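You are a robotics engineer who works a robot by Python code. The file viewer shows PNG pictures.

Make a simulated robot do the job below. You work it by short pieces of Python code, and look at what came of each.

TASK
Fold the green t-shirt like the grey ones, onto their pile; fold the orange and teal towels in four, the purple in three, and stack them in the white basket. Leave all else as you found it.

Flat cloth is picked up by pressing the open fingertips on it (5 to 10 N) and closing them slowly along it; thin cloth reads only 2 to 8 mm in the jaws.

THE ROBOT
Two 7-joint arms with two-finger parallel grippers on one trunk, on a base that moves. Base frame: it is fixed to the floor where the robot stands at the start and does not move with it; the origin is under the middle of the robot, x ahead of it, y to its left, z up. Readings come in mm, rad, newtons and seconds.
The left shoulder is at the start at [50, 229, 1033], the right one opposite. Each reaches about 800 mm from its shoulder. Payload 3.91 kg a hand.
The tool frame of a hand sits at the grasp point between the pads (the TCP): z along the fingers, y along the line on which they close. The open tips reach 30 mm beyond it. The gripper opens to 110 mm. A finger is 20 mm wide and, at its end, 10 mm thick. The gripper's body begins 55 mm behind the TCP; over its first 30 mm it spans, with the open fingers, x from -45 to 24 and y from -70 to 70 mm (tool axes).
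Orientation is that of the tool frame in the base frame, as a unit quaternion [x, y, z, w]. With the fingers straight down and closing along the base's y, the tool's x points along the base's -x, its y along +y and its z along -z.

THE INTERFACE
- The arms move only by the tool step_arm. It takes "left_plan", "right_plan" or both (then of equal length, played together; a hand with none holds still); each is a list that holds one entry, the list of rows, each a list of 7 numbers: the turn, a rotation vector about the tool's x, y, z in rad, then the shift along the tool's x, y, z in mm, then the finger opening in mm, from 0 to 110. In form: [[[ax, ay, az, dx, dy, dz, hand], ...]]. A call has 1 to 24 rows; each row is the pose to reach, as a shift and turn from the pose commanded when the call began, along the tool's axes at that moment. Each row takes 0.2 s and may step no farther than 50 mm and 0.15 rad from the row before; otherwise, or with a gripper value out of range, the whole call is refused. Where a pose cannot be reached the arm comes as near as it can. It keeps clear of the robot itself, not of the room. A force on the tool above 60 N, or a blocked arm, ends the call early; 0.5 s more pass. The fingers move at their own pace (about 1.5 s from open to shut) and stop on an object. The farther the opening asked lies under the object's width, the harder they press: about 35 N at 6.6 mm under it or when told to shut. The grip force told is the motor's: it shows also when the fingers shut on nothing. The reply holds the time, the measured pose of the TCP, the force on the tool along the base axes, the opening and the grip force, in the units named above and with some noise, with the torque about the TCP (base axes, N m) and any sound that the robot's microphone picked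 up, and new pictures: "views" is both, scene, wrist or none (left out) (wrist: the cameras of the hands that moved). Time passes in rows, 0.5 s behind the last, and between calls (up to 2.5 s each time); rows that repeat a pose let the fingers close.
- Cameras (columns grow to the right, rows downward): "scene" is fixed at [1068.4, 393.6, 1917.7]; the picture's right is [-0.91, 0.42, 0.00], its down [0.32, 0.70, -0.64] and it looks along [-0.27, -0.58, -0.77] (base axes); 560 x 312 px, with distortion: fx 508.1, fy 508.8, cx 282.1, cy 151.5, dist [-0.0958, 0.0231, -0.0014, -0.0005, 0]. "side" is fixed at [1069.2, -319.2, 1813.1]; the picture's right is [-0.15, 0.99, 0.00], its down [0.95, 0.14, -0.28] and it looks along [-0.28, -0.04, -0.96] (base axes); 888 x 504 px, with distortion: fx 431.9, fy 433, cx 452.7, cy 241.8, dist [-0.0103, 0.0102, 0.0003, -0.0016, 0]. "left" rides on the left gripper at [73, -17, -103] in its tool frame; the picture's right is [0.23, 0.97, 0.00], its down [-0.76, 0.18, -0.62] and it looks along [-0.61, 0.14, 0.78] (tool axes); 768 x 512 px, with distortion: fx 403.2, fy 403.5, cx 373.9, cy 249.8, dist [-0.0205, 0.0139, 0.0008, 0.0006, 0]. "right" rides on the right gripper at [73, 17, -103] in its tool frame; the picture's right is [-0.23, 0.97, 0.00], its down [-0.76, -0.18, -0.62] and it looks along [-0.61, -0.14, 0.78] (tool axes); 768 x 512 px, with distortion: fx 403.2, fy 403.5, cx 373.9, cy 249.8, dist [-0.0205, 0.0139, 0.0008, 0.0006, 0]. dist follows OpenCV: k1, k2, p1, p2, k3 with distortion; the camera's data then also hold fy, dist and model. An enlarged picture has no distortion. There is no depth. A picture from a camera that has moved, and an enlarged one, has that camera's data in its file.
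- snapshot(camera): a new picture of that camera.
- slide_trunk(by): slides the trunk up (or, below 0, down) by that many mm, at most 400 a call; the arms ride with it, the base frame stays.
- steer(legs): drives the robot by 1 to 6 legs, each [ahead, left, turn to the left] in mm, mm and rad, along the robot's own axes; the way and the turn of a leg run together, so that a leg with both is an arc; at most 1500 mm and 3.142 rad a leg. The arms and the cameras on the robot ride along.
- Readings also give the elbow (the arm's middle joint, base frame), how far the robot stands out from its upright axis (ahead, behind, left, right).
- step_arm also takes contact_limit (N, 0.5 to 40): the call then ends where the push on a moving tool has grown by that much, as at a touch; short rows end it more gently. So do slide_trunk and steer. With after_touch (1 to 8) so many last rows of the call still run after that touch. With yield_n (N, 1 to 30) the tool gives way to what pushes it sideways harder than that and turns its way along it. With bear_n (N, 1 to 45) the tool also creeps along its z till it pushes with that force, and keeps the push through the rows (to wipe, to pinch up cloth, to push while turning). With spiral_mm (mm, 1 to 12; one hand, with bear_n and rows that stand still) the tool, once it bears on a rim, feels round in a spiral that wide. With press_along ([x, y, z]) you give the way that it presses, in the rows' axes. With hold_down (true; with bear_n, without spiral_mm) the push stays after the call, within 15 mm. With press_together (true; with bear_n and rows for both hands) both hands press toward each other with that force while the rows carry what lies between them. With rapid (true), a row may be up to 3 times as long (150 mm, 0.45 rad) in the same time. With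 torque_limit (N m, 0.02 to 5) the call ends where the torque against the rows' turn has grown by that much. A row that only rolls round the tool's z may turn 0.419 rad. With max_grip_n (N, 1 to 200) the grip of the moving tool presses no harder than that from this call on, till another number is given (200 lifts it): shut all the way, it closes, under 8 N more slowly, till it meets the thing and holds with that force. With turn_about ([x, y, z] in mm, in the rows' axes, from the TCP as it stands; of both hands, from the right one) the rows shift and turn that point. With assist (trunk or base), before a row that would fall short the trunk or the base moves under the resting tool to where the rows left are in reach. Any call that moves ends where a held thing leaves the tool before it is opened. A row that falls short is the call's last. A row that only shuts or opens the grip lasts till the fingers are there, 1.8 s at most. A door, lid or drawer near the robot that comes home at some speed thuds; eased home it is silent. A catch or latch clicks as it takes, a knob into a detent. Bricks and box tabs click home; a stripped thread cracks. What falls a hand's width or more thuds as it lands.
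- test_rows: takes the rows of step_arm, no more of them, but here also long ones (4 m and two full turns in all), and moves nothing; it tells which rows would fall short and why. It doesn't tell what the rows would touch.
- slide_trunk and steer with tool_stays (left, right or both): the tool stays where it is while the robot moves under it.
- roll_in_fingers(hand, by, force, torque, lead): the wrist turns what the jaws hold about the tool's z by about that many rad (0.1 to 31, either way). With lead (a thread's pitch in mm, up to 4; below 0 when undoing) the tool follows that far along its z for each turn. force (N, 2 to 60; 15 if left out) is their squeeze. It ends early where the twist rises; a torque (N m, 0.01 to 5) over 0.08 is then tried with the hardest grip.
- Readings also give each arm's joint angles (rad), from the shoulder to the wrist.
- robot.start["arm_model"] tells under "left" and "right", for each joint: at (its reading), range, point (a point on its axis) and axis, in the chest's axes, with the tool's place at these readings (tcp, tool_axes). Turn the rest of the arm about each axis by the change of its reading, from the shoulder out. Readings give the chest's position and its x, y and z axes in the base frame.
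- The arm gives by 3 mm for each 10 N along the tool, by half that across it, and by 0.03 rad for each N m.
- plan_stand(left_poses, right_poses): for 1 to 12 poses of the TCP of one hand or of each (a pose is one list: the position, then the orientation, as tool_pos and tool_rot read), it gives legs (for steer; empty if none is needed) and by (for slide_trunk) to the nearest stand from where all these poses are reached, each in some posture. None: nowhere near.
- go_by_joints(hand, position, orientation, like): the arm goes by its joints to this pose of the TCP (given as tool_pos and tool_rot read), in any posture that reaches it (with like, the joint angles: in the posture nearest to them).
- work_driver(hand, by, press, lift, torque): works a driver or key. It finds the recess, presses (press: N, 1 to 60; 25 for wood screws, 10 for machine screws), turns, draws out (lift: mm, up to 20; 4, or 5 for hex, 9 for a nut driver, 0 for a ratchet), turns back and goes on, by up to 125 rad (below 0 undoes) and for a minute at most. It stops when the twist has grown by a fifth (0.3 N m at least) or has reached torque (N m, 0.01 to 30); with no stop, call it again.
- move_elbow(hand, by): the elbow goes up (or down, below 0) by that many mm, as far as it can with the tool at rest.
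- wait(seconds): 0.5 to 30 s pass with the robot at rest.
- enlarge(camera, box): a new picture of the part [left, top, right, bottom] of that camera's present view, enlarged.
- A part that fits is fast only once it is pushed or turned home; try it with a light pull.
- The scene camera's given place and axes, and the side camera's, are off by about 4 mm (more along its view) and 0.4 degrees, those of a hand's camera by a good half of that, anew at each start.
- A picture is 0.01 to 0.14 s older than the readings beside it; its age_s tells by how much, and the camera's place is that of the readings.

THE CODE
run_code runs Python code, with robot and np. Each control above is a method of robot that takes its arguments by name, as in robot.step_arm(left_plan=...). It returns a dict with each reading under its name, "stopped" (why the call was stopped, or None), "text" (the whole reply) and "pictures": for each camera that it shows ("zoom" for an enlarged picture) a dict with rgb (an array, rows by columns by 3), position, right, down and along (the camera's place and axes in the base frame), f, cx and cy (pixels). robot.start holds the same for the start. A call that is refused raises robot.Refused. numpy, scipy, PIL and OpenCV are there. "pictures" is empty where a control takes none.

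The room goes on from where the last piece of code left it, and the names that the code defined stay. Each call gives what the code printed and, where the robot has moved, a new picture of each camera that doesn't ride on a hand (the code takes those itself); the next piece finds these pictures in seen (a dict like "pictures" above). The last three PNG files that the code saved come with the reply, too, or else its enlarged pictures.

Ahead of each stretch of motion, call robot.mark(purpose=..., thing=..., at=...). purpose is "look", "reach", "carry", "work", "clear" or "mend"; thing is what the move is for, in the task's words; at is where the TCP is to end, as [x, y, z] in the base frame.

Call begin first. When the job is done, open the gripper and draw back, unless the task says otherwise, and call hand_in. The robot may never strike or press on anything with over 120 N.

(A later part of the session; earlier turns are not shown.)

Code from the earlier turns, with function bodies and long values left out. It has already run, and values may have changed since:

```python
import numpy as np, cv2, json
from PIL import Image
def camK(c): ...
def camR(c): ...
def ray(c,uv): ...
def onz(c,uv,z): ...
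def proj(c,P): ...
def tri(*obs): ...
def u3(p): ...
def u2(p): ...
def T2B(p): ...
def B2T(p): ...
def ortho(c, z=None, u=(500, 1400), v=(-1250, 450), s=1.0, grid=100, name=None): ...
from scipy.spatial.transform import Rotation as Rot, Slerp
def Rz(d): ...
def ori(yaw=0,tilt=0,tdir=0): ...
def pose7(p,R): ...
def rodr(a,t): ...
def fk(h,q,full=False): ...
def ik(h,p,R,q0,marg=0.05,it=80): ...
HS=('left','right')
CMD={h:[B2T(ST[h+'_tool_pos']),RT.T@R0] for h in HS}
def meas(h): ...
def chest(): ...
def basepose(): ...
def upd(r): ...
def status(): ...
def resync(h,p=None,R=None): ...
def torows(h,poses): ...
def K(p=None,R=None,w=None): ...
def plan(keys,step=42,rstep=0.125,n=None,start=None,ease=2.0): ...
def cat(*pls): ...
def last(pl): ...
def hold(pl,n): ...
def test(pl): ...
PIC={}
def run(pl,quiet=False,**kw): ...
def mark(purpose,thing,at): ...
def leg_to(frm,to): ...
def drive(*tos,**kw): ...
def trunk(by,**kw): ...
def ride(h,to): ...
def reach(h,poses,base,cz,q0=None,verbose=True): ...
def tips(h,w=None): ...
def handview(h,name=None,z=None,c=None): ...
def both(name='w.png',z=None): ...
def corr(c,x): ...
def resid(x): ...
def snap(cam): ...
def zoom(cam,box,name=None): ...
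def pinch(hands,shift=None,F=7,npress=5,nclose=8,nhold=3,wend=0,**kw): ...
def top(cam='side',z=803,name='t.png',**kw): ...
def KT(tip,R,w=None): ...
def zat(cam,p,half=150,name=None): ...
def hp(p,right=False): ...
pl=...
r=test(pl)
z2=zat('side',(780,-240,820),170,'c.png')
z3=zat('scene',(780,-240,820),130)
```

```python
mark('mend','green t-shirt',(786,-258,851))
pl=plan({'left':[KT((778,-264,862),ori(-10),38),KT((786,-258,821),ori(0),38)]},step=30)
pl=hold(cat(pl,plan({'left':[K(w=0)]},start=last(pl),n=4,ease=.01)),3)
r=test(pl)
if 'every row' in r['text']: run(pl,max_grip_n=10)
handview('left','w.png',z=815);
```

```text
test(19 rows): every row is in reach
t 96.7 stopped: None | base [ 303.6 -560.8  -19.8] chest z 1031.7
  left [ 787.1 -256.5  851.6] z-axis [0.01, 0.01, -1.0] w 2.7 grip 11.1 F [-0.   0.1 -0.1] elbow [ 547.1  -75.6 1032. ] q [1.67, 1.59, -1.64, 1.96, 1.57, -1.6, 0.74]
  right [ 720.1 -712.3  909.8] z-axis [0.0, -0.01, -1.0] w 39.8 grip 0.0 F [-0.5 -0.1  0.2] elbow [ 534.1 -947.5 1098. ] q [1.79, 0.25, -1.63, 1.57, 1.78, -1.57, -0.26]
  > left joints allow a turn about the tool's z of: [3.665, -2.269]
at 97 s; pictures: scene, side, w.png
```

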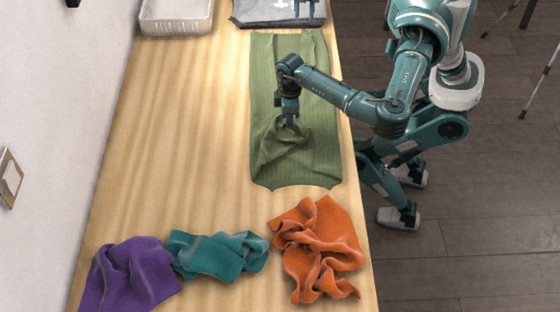

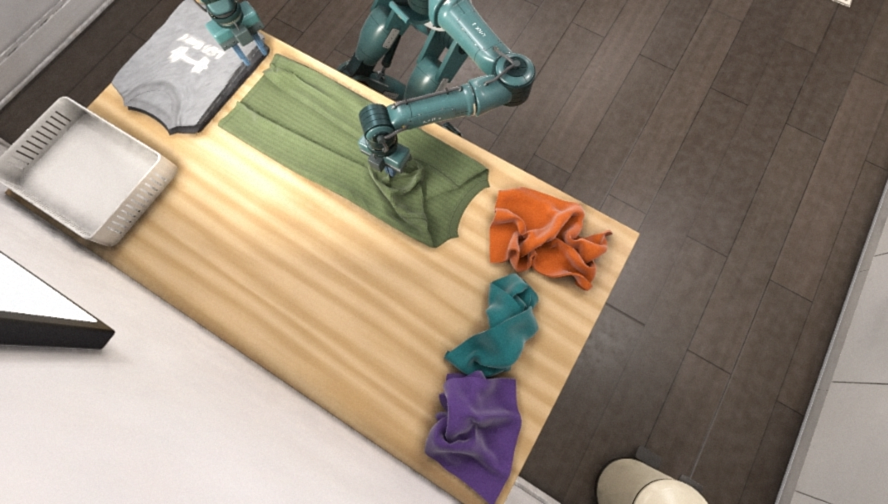

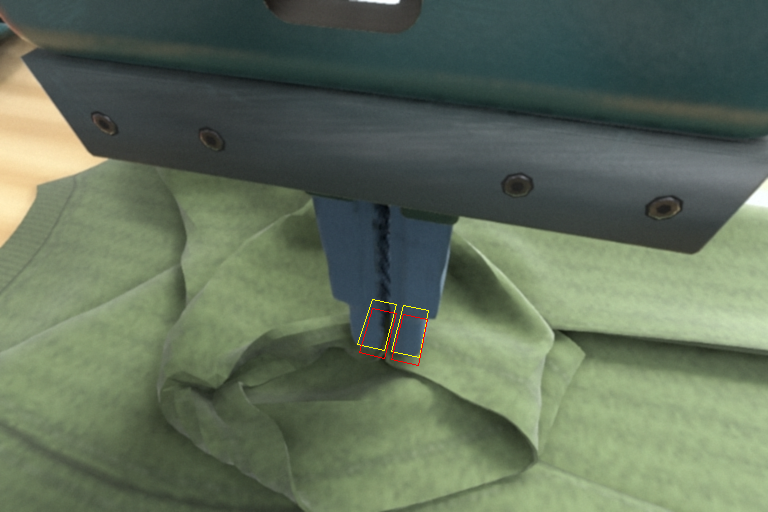

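```python
pl=plan({'left':[KT((765,-260,834),ori(0)),KT((730,-264,824),ori(0))]},step=16)
pl=cat(pl,plan({'left':[KT((729,-264,824),ori(0),30),KT((722,-270,850),ori(0),40),KT((780,-450,890),ori(0),44)]},start=last(pl),step=34,ease=1))
r=test(pl)
if 'every row' in r['text']: run(pl,max_grip_n=200)
z2=zat('side',(780,-240,820),170,'c.png');top(u=(560,1000),v=(-800,50),s=1.4,z=808);
```

```text
test(16 rows): every row is in reach
t 100.9 stopped: None | base [ 303.7 -560.9  -19.8] chest z 1032.0
  left [ 783.8 -449.4  920.1] z-axis [0.0, 0.01, -1.0] w 43.7 grip 0.0 F [0.1 0.1 0.1] elbow [ 674.  -175.3 1063.1] q [1.74, 1.05, -1.53, 1.96, 1.72, -1.73, 1.28]
  right [ 720.1 -712.3  909.7] z-axis [0.0, -0.01, -1.0] w 39.8 grip 0.1 F [-0.3 -0.   0.2] elbow [ 534.1 -947.5 1098. ] q [1.79, 0.25, -1.63, 1.57, 1.78, -1.57, -0.26]
  > left joints allow a turn about the tool's z of: [4.189, -1.745]
at 101 s; pictures: scene, side, c.png, t.png
```

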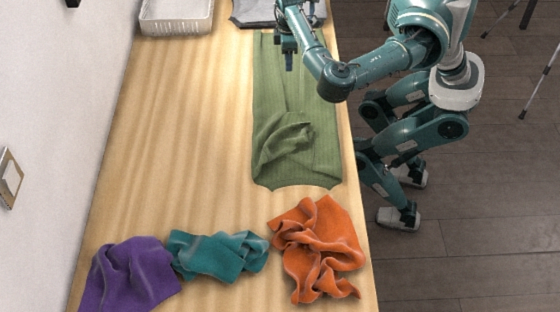

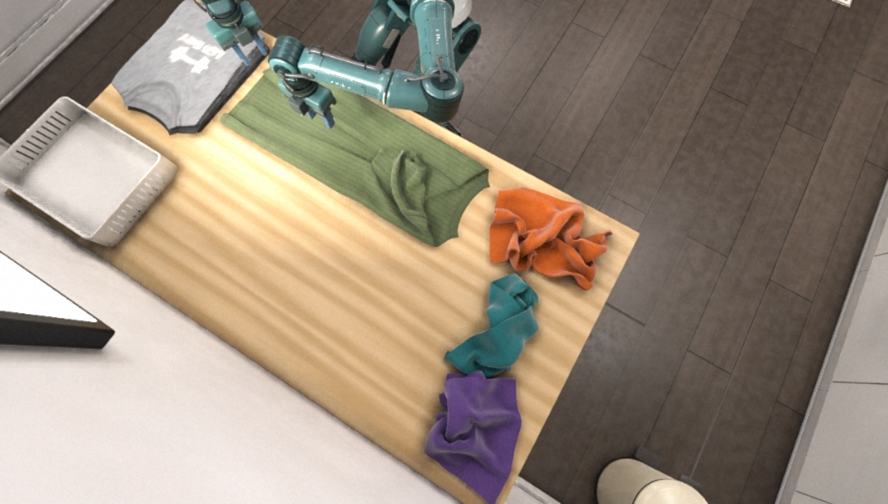

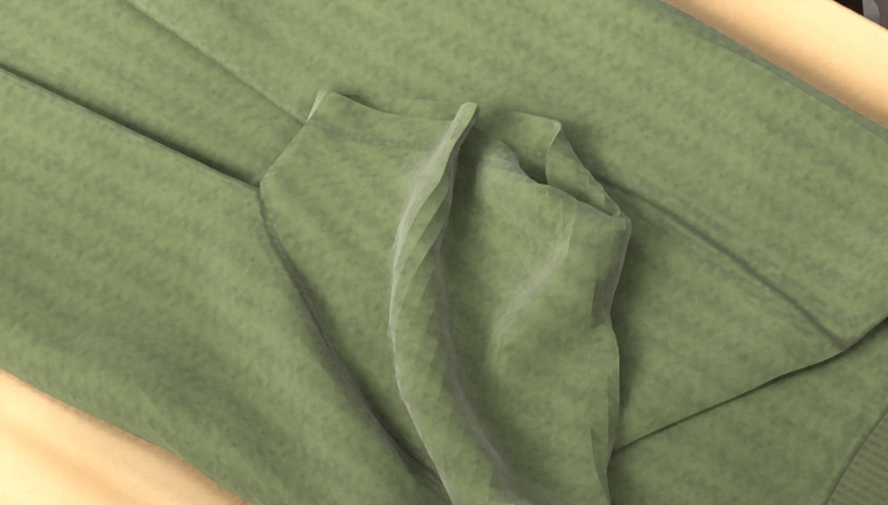

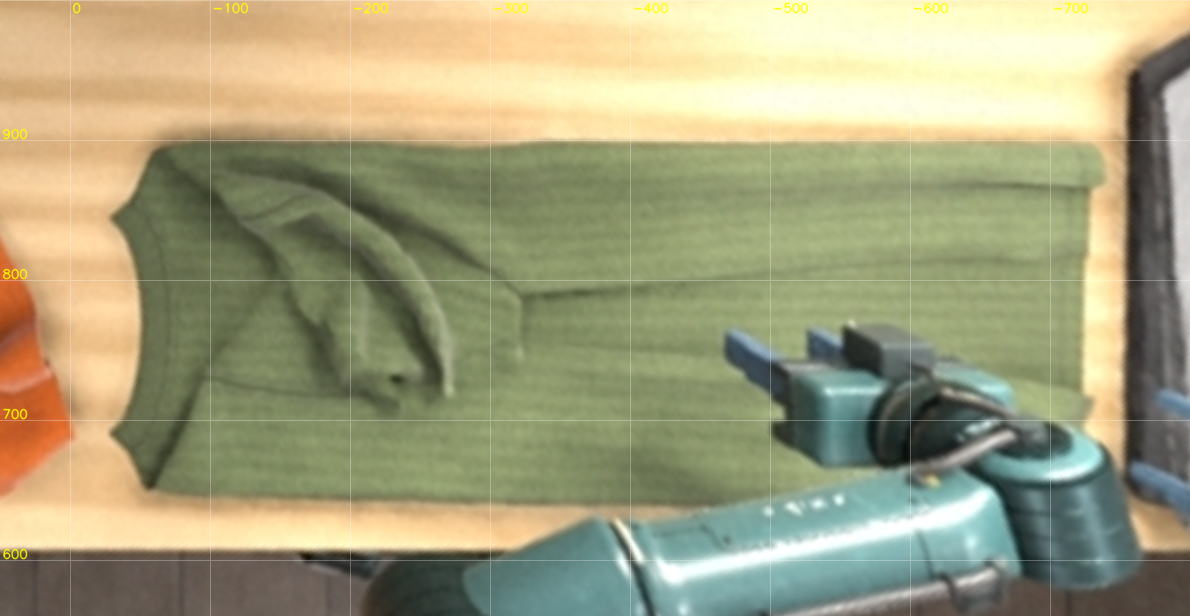

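```python
mark('reach','green t-shirt',(878,-698,840))
pl=plan({'left':[KT((865,-670,860),ori(0),42),KT((878,-698,818),ori(0),42)],'right':[KT((672,-700,862),ori(8),42),KT((664,-698,820),ori(0),42)]})
r=test(pl)
if 'every row' in r['text']: run(pl)
both(z=808)
```

```text
test(12 rows): every row is in reach
t 104.0 stopped: None | base [ 303.5 -560.8  -19.8] chest z 1031.6
  left [ 882.7 -695.9  847.2] z-axis [0.0, 0.01, -1.0] w 40.6 grip 0.1 F [-0.2  0.2  0.4] elbow [ 729.5 -438.5 1037.2] q [1.59, 0.16, -1.59, 0.92, 1.59, -1.58, 1.12]
  right [ 663.5 -697.9  850. ] z-axis [-0.0, -0.01, -1.0] w 41.1 grip 0.0 F [-0.3 -0.   0.3] elbow [ 527.8 -958.5 1094. ] q [1.79, 0.29, -1.78, 1.83, 1.74, -1.38, 1.16]
  > left joints allow a turn about the tool's z of: [4.014, -1.745]
  > right joints allow a turn about the tool's z of: [2.443, -4.189]
at 104 s; pictures: scene, side, w.png
```

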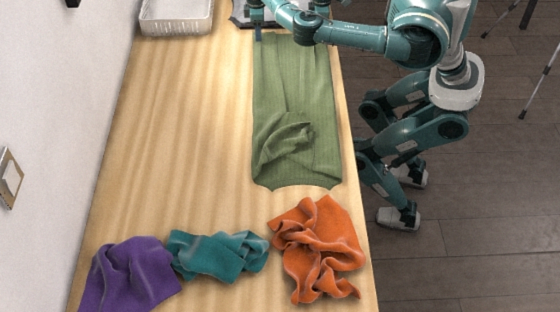

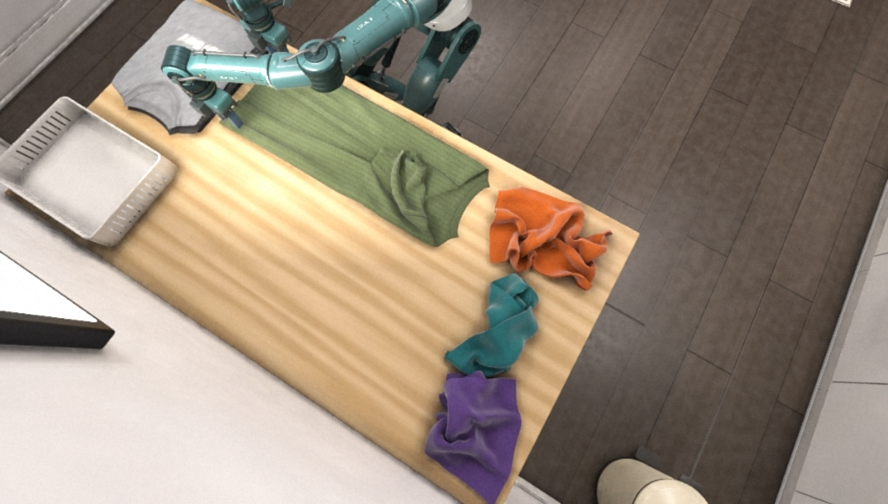

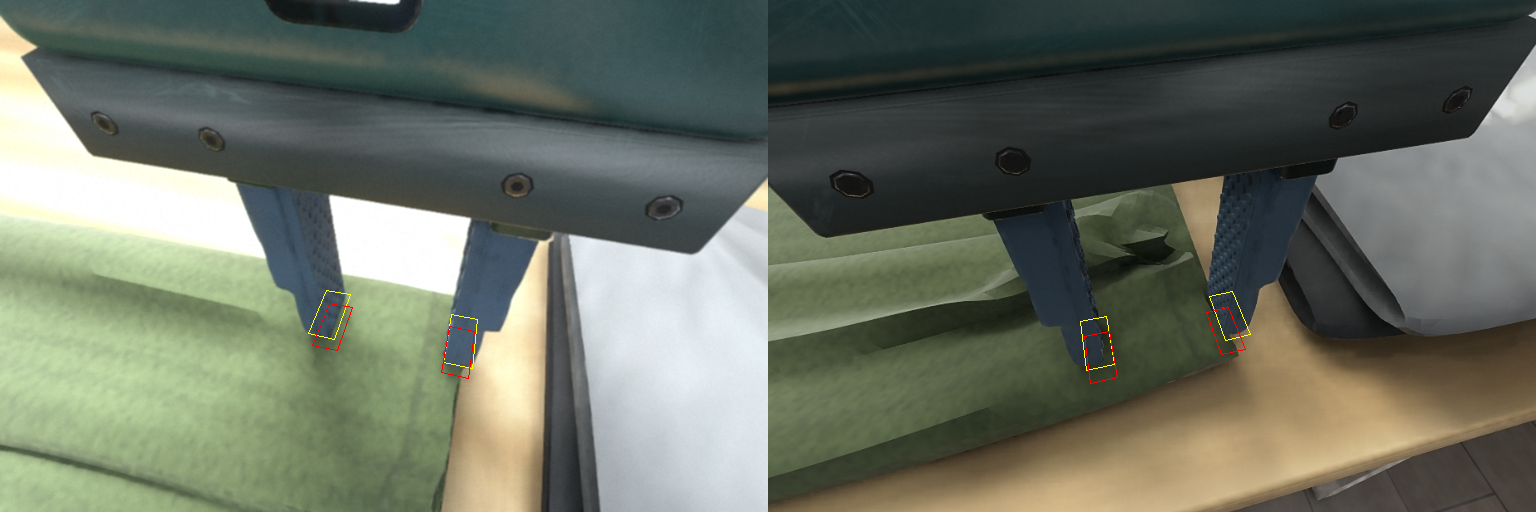

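```python
def resync(h,p=None,R=None):
    pm,Rm=meas(h)
    CMD[h][0]=pm if (p is None or np.linalg.norm(p-pm)>2.0) else p
    CMD[h][1]=Rm if (R is None or Rot.from_matrix(R@Rm.T).magnitude()>0.011) else R
for h in HS:
    print(Rot.from_matrix(CMD[h][1]@meas(h)[1].T).as_rotvec()*1000); resync(h,CMD[h][0],CMD[h][1])
def pinch2(tg,shift,F=7,napp=2,npress=4,nclose=7,nhold=3,wend=0,**kw):
    """tg: {hand:(tip xyz,R,w)}: settle on the spot, press, close with a shift"""
    pl={}
    for h,(tip,R,w) in tg.items():
        p=np.array(tip,float)-30*R[:,2]; p0,Rc=CMD[h]; s=np.array(shift[h],float); sl=Slerp([0,1],Rot.from_matrix([Rc,R]))
        pl[h]=[(p0+(p-p0)*k/napp,sl(k/napp).as_matrix(),w) for k in range(1,napp+1)]+[(p,R,w)]*npress+[(p+s*k/nclose,R,w+(wend-w)*k/nclose) for k in range(1,nclose+1)]+[(p+s,R,wend)]*nhold
    return run(pl,bear_n=F,**kw)
r=pinch2({'left':((880,-690,814),ori(0),42),'right':((664,-691,815),ori(0),42)},{'left':(0,16,0),'right':(0,16,0)},F=8,npress=5)
both(z=806)
```

```text
[ -9.    4.3 -18.1]
[ 6.3 -0.8  2.3]
t 107.8 stopped: None | base [ 302.5 -560.7  -19.8] chest z 1031.8
  left [ 879.4 -675.1  838.6] z-axis [0.01, -0.01, -1.0] w 7.8 grip 19.9 F [-0.8 -2.4  8.3] elbow [ 735.7 -408.6 1031. ] q [1.57, 0.26, -1.58, 1.05, 1.57, -1.55, 1.14]
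  right [ 664.  -675.9  835.5] z-axis [0.0, -0.0, -1.0] w 2.4 grip 34.8 F [-0.1 -2.   7.3] elbow [ 540.3 -941.6 1083.9] q [1.76, 0.22, -1.79, 1.81, 1.71, -1.36, 1.2]
  > left joints allow a turn about the tool's z of: [4.014, -1.745]
  > right joints allow a turn about the tool's z of: [2.443, -4.189]
at 108 s; pictures: scene, side, w.png
```

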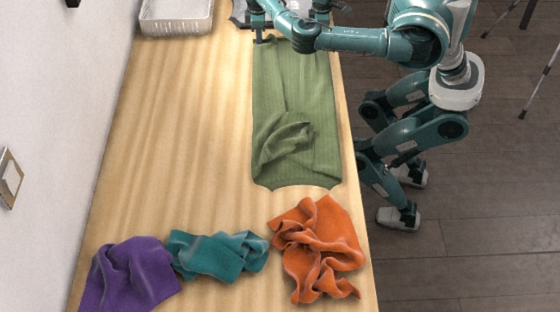

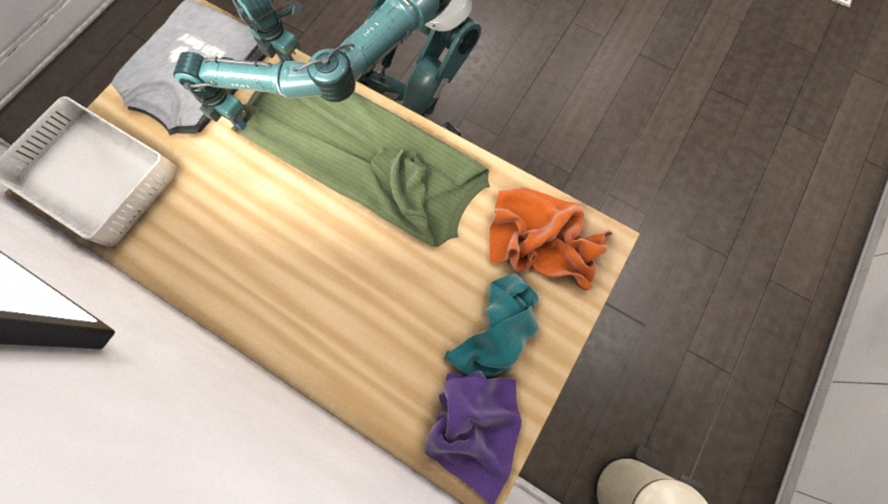

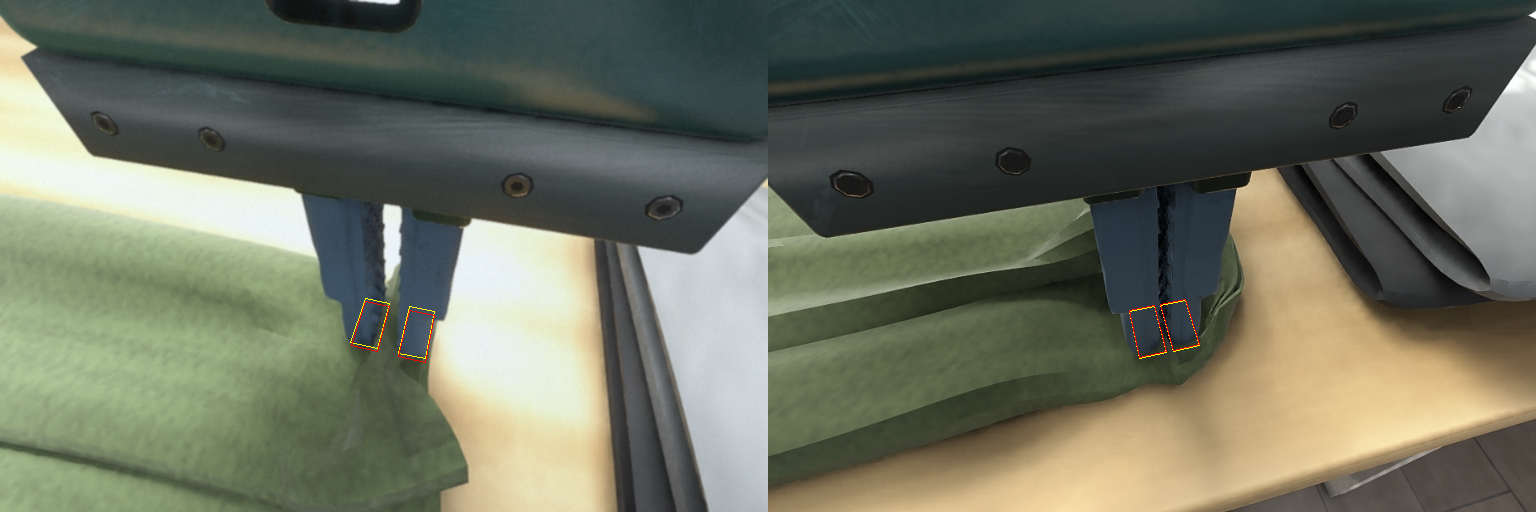

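```python
mark('work','green t-shirt',(880,-105,855))
pl=plan({'left':[KT((880,-668,850),ori(0)),KT((880,-610,972),ori(0,5,-90))],'right':[KT((664,-668,850),ori(0)),KT((664,-610,972),ori(0,5,-90))]},step=28)
r=test(pl)
if 'every row' in r['text']: run(pl)
both(z=806);z3=zat('scene',(780,-560,880),300,'a.png')
```

```text
test(9 rows): every row is in reach
t 110.0 stopped: None | base [ 303.7 -560.9  -19.8] chest z 1031.2
  left [ 881.5 -606.8  997.7] z-axis [-0.0, -0.08, -1.0] w 6.5 grip 14.9 F [-0.2  0.3 -0.4] elbow [ 730.9 -348.1 1099.9] q [1.8, 0.45, -1.45, 1.16, 1.72, -1.79, 1.09]
  right [ 664.3 -605.6  998. ] z-axis [-0.0, -0.09, -1.0] w 2.4 grip 34.8 F [-0.5 -0.1 -0.1] elbow [ 542.3 -863.1 1167.9] q [2.03, -0.02, -1.55, 1.52, 2.0, -1.69, 1.21]
  > left joints allow a turn about the tool's z of: [4.014, -1.92]
  > right joints allow a turn about the tool's z of: [2.269, -4.189]
at 111 s; pictures: scene, side, w.png, a.png
```

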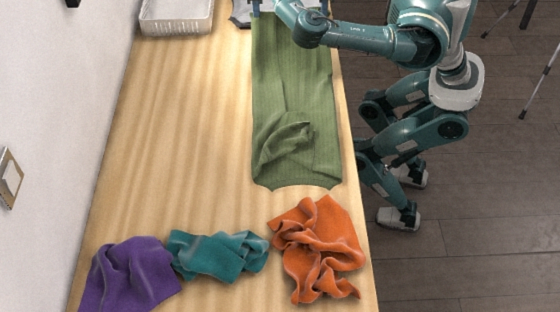

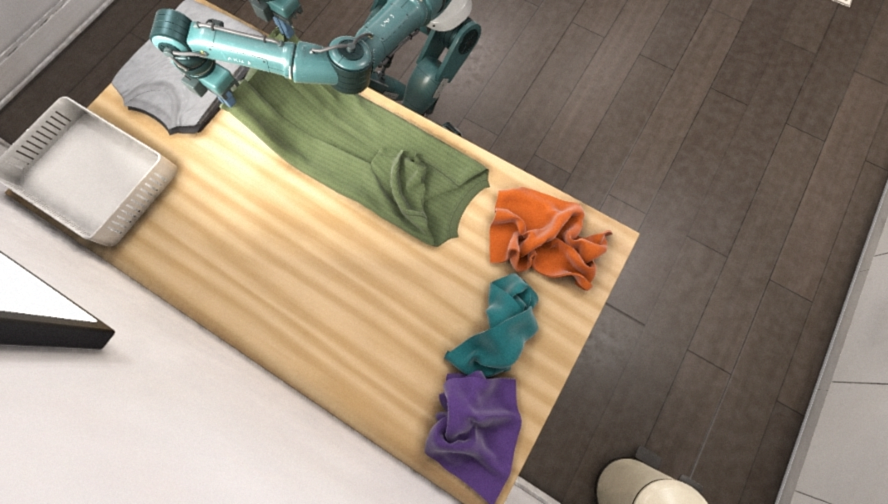

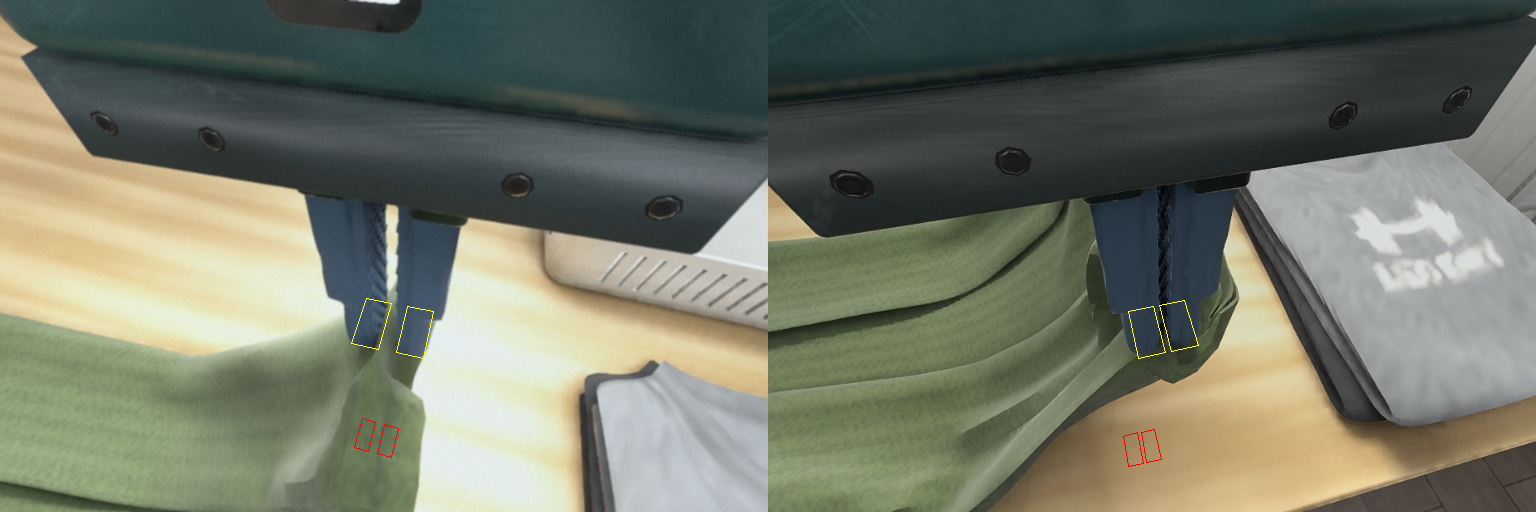

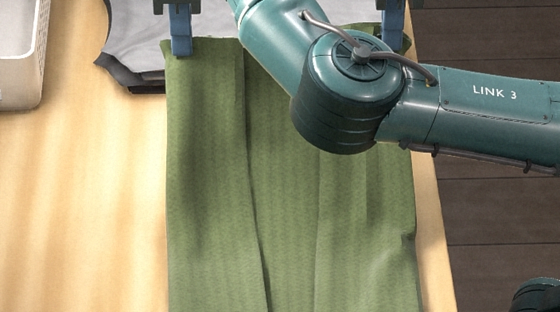

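```python
b=basepose(); drive((b[0],b[1]+425,b[2]))
top(u=(560,1000),v=(-650,100),s=1.4,z=808);z3=zat('scene',(780,-250,880),330,'a.png')
```

```text
t 118.0 stopped: None | base [ 302.8 -137.4  -19.9] chest z 1031.3
  left [ 880.8 -184.4  997.1] z-axis [-0.0, -0.08, -1.0] w 6.0 grip 13.5 F [ 0.   0.  -0.3] elbow [ 729.9   75.3 1099.9] q [1.8, 0.45, -1.45, 1.16, 1.72, -1.79, 1.09]
  right [ 663.5 -183.3  997.8] z-axis [-0.0, -0.09, -1.0] w 2.4 grip 34.8 F [-0.1 -0.1  0.1] elbow [ 540.8 -441.  1167.9] q [2.03, -0.02, -1.55, 1.53, 2.0, -1.69, 1.21]
at 118 s; pictures: scene, side, t.png, a.png
```

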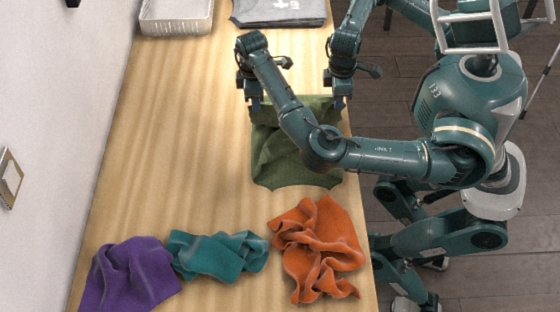

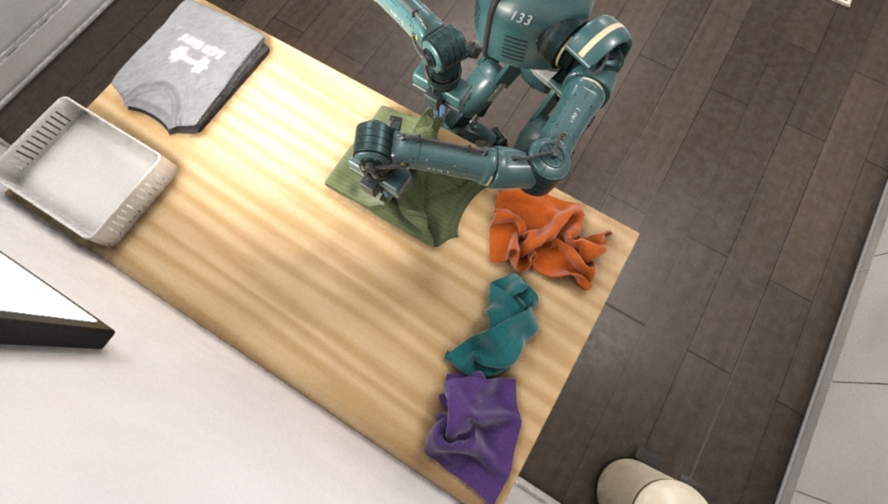

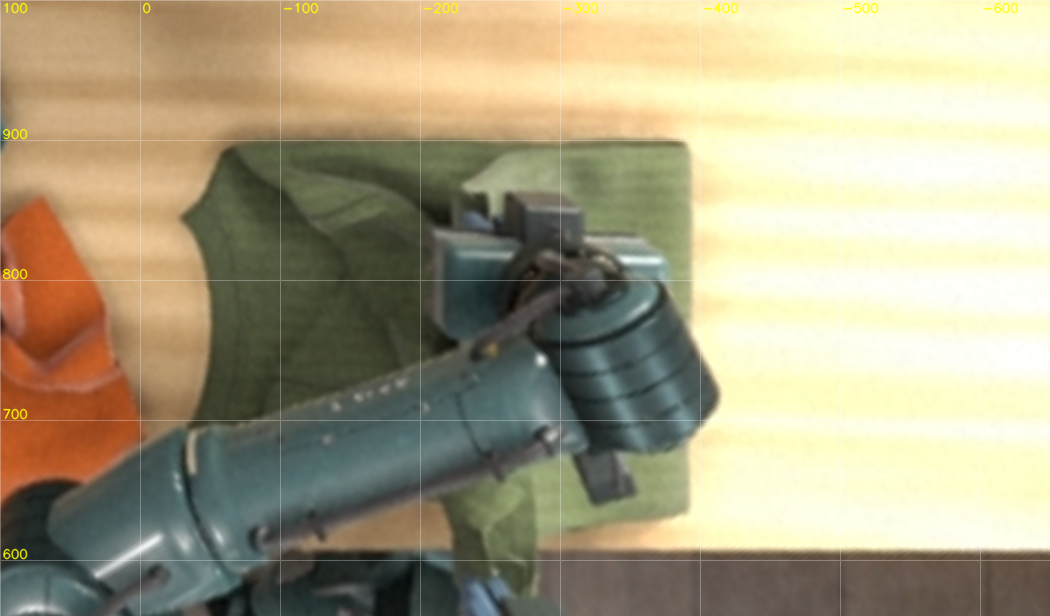

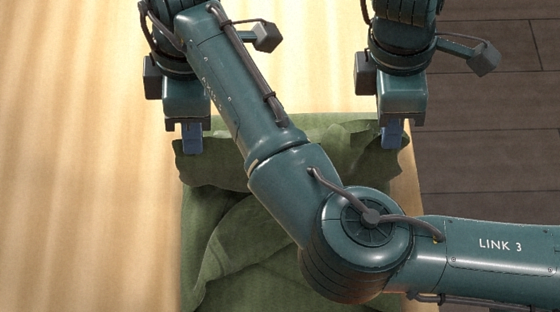

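```python
pl=plan({'left':[KT((880,-150,905),ori(0,10,-90)),KT((880,-118,834),ori(0,12,-90))],'right':[KT((664,-150,905),ori(0,10,-90)),KT((664,-118,832),ori(0,12,-90))]},step=24)
r=test(pl)
if 'every row' in r['text']: run(pl)
top(u=(560,1000),v=(-650,100),s=1.4,z=812);z3=zat('scene',(780,-200,830),250,'a.png');both(z=815)
```

```text
test(9 rows): every row is in reach
t 120.3 stopped: None | base [ 302.8 -137.1  -19.9] chest z 1030.9
  left [ 879.6 -111.2  863.4] z-axis [0.0, -0.21, -0.98] w 6.1 grip 13.6 F [-0.  -0.2  0.6] elbow [ 715.2  178.6 1026. ] q [1.54, 0.8, -1.47, 1.51, 1.65, -1.47, 1.05]
  right [ 663.8 -111.   861.4] z-axis [-0.01, -0.2, -0.98] w 2.4 grip 35.3 F [-0.4  0.1  0.4] elbow [ 572.2 -352.  1108.1] q [1.86, -0.33, -1.76, 1.4, 1.85, -1.54, 1.32]
  > left joints allow a turn about the tool's z of: [4.014, -1.92]
  > right joints allow a turn about the tool's z of: [1.745, -4.363]
at 120 s; pictures: scene, side, t.png, a.png, w.png
```

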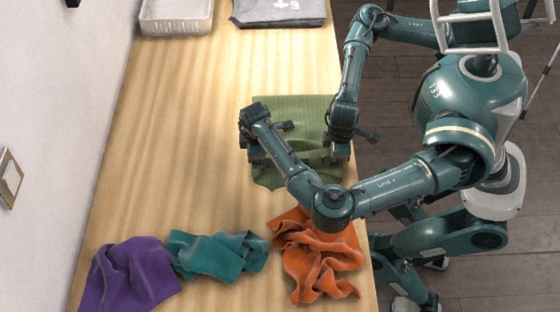

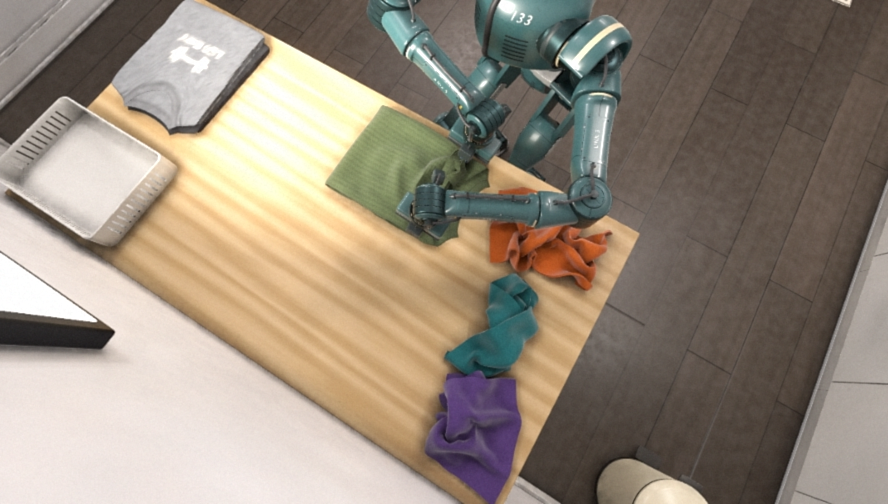

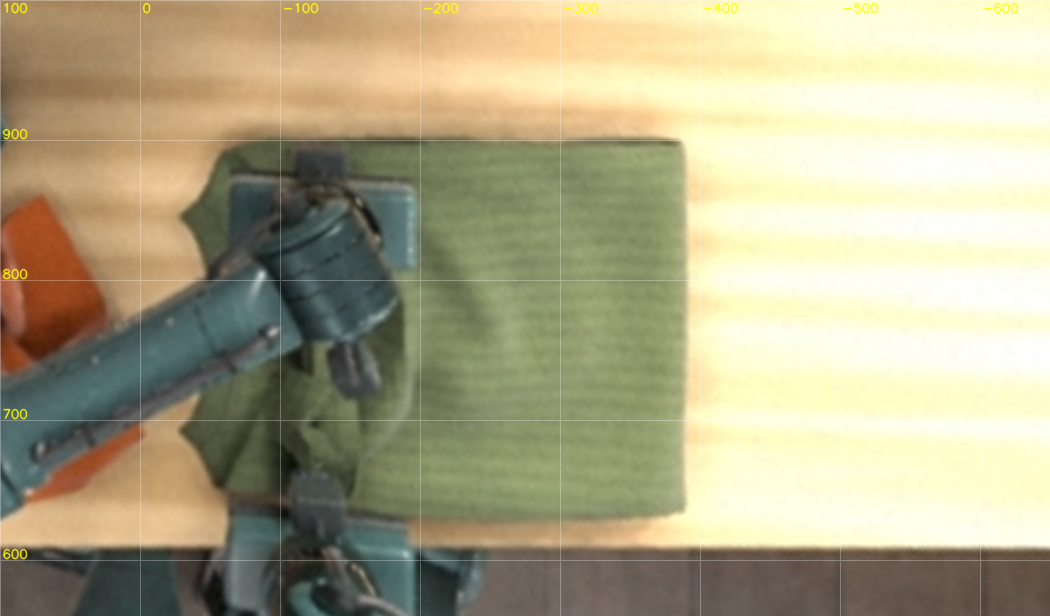

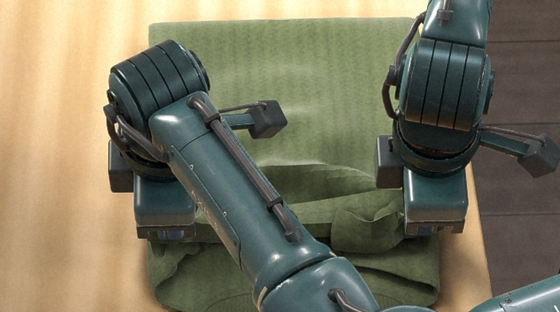

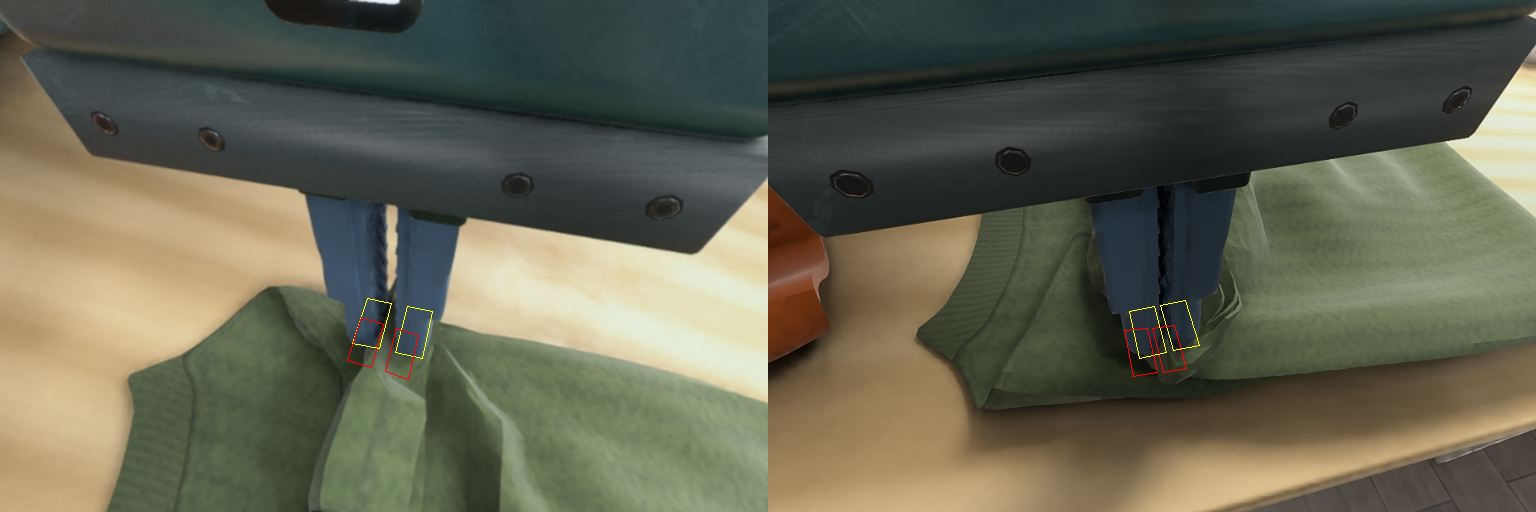

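```python
mark('work','green t-shirt',(880,-40,860))
pl=plan({'left':[KT((880,-112,833),ori(0,4,-90),26),KT((880,-96,826),ori(0,-6,-90),32),KT((880,-40,826),ori(0,-10,-90),32),KT((860,-60,885),ori(-20,-10,-90),50)],
         'right':[KT((664,-112,831),ori(0,4,-90),26),KT((664,-96,824),ori(0,-6,-90),32),KT((664,-40,824),ori(0,-10,-90),32),KT((640,-150,900),ori(0,-5,-90),44)]},step=24)
r=test(pl)
if 'every row' in r['text']: run(pl)
z1=zat('side',(770,-150,820),240,'c.png');z3=zat('scene',(770,-150,830),200,'a.png');both(z=815)
```

```text
test(13 rows): every row is in reach
t 123.4 stopped: None | base [ 302.7 -137.1  -19.9] chest z 1031.0
  left [859.6 -65.1 914.8] z-axis [0.0, 0.17, -0.98] w 50.0 grip 0.1 F [0.  0.2 0.1] elbow [ 718.5  166.  1064.8] q [1.71, 0.75, -1.56, 1.54, 1.6, -1.84, 0.78]
  right [ 639.6 -152.7  930.2] z-axis [-0.0, 0.09, -1.0] w 42.2 grip 0.1 F [-0.4  0.2  0. ] elbow [ 553.4 -457.3 1127. ] q [1.89, 0.02, -1.58, 1.72, 1.91, -1.44, 1.34]
  > left joints allow a turn about the tool's z of: [3.665, -2.094]
  > right joints allow a turn about the tool's z of: [2.269, -4.363]
at 123 s; pictures: scene, side, c.png, a.png, w.png
```

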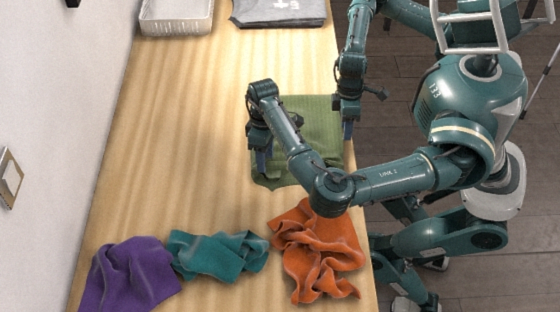

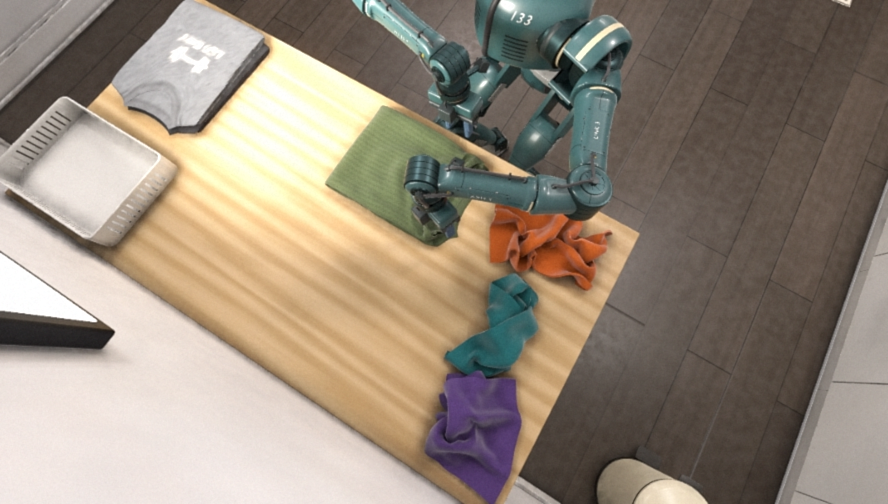

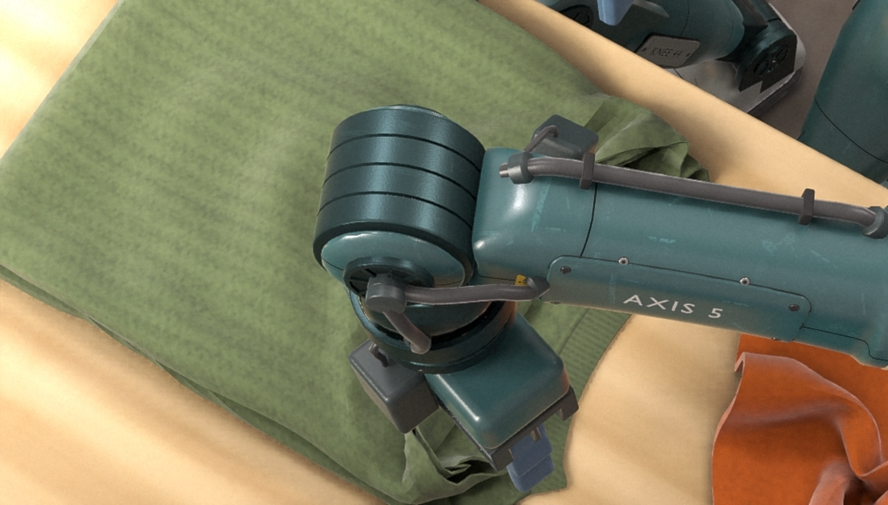

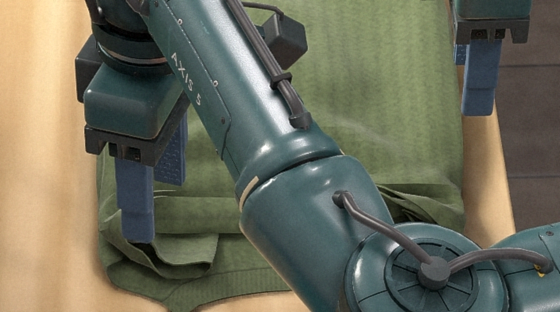

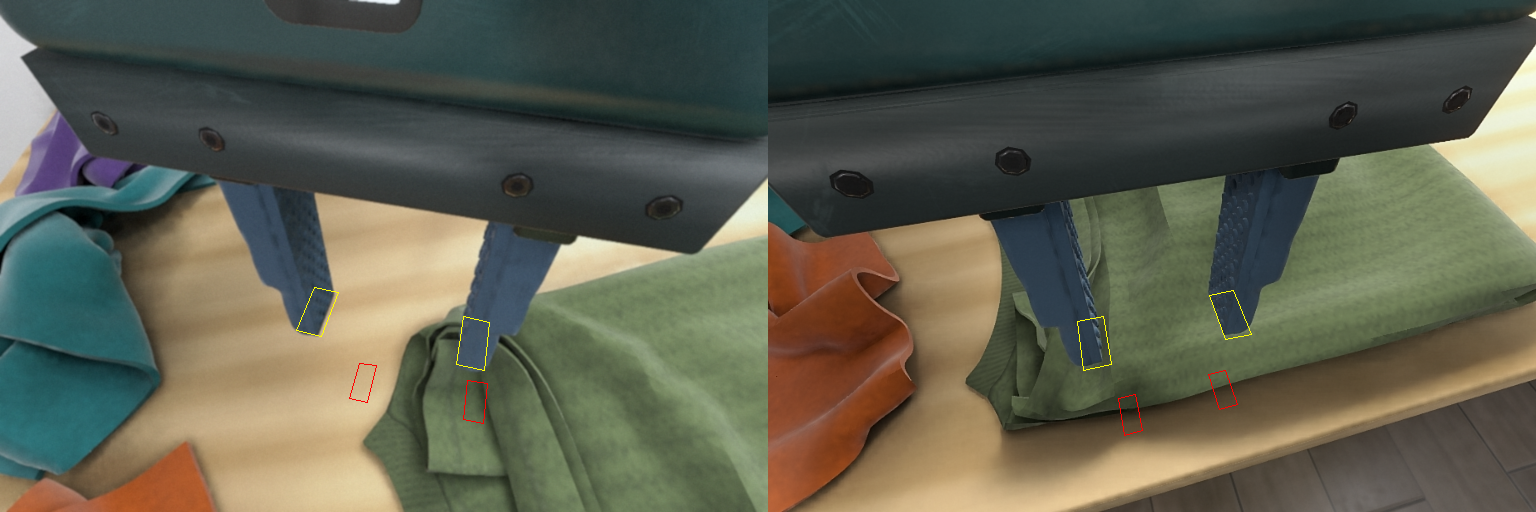

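```python
cl0=PIC['left'];cr0=PIC['right']
mark('mend','green t-shirt',(785,-40,855))
pl=plan({'left':[KT((800,-150,878),ori(-75),70),KT((790,-168,858),ori(-90),70)],'right':[KT((625,-190,905),ori(0,-3,-90),44),KT((622,-200,905),ori(0,-3,-90),44)]})
pl={'left':pl['left']}
r=test(pl)
if 'every row' in r['text']: run(pl)
z1=zat('side',(770,-130,820),200,'c.png');z3=zat('scene',(770,-130,830),180,'a.png');both(z=820)
```

```text
test(12 rows): every row is in reach
t 126.3 stopped: None | base [ 302.8 -137.   -19.9] chest z 1031.5
  left [ 789.7 -168.2  888.2] z-axis [-0.0, 0.0, -1.0] w 71.1 grip 0.0 F [-0.1 -0.1  0. ] elbow [ 731.2  124.7 1047. ] q [1.62, 0.62, -1.49, 1.7, 1.63, -1.67, -0.13]
  right [ 639.8 -152.1  929.8] z-axis [-0.0, 0.09, -1.0] w 42.2 grip 0.1 F [-0.4  0.3  0.3] elbow [ 553.8 -456.2 1128. ] q [1.89, 0.02, -1.58, 1.72, 1.91, -1.44, 1.34]
  > left joints allow a turn about the tool's z of: [2.793, -3.142]
at 126 s; pictures: scene, side, c.png, a.png, w.png
```

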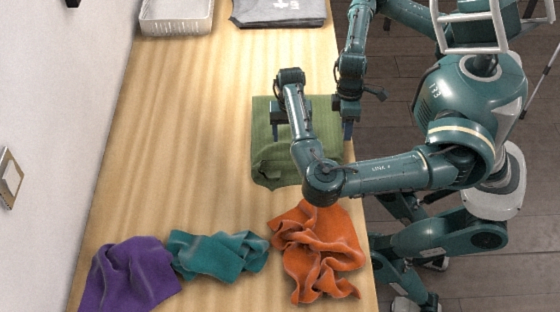

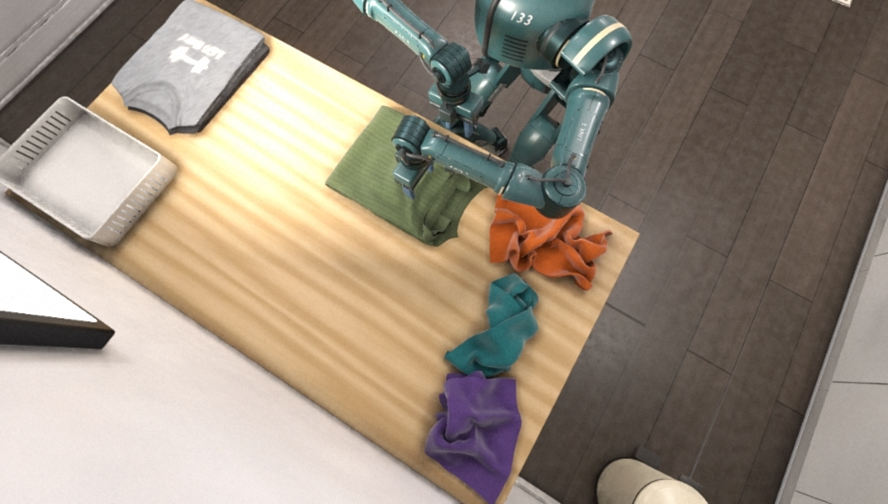

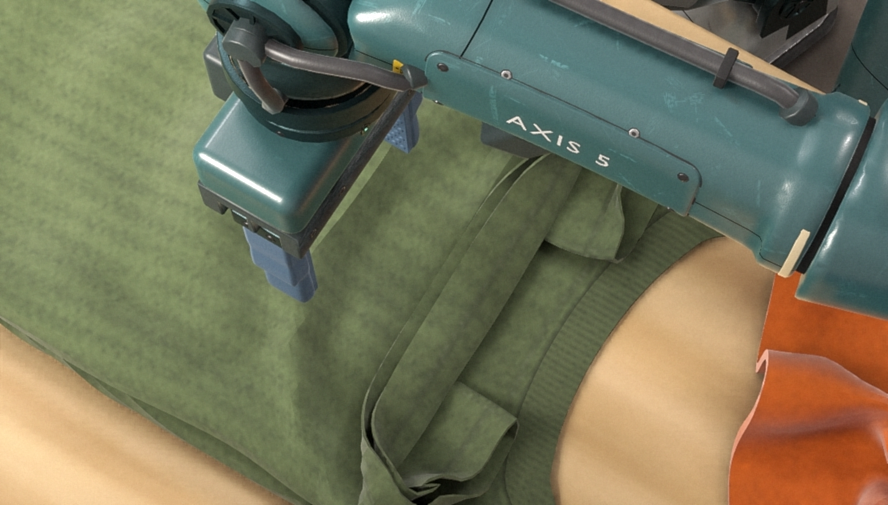

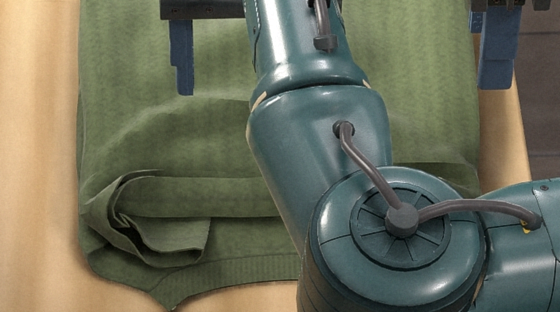

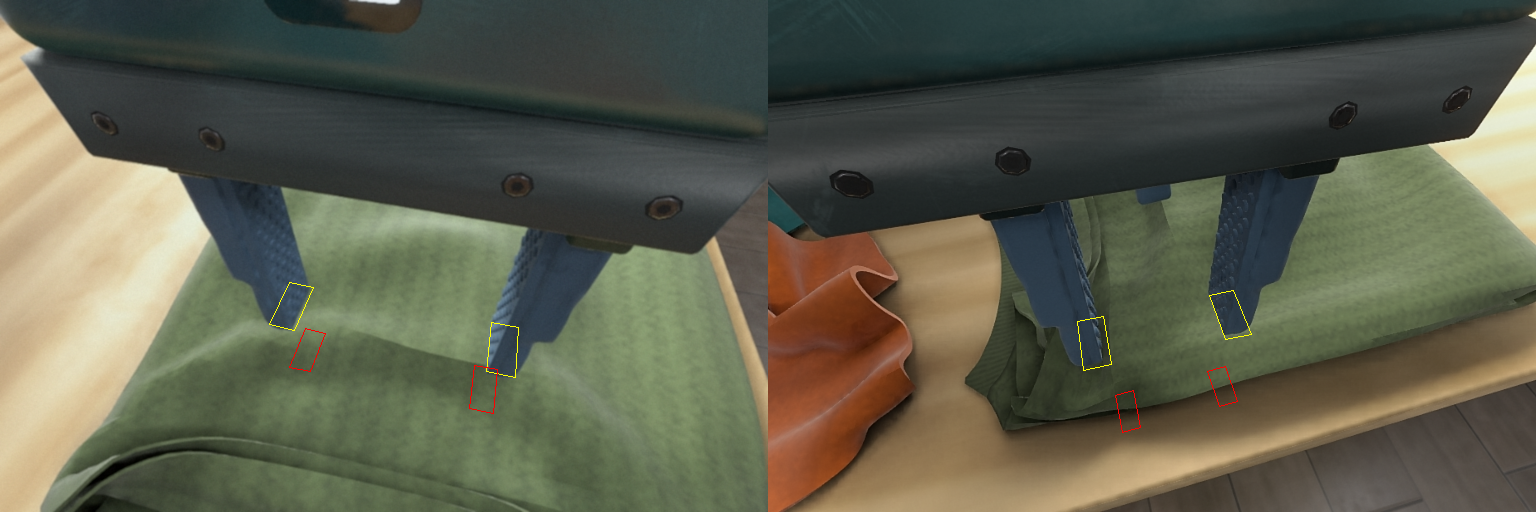

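```python
top(u=(560,1000),v=(-650,100),s=1.4,z=812)
mark('reach','green t-shirt',(878,-362,850))
drive((303,-390,-20))
Rp=ori(0,8,90)
pl=plan({'left':[KT((860,-385,865),ori(-25,6,90),55),KT((878,-361,832),Rp,50)],'right':[KT((652,-375,865),ori(0,6,90),50),KT((655,-361,832),Rp,50)]})
r=test(pl)
if 'every row' in r['text']: run(pl)
both(z=812)
```

```text
t 129.2 stopped: None | base [ 301.1 -390.7  -20. ] chest z 1031.5
  left [ 788.1 -422.2  888.2] z-axis [-0.0, 0.0, -1.0] w 71.1 grip 0.1 F [0.  0.  0.1] elbow [ 729.8 -129.4 1046.9] q [1.62, 0.62, -1.49, 1.7, 1.63, -1.67, -0.13]
  right [ 638.1 -406.5  929.8] z-axis [-0.0, 0.09, -1.0] w 42.2 grip 0.0 F [-0.2  0.   0.2] elbow [ 551.4 -710.7 1128.1] q [1.89, 0.02, -1.58, 1.72, 1.91, -1.44, 1.34]
test(15 rows): every row is in reach
t 132.7 stopped: None | base [ 301.  -390.8  -20. ] chest z 1031.6
  left [ 878.1 -365.1  861.5] z-axis [-0.01, 0.14, -0.99] w 50.0 grip 0.1 F [0.2 0.3 0. ] elbow [ 730.1 -130.4 1044.1] q [1.62, 0.61, -1.59, 1.38, 1.55, -1.72, 1.12]
  right [ 655.3 -364.7  861.6] z-axis [-0.0, 0.14, -0.99] w 48.3 grip 0.0 F [-0.4  0.2  0.5] elbow [ 570.8 -676.6 1088. ] q [1.76, -0.11, -1.68, 1.61, 1.79, -1.3, 1.34]
  > left joints allow a turn about the tool's z of: [4.014, -1.745]
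  > right joints allow a turn about the tool's z of: [2.094, -4.363]
at 133 s; pictures: scene, side, t.png, w.png
```

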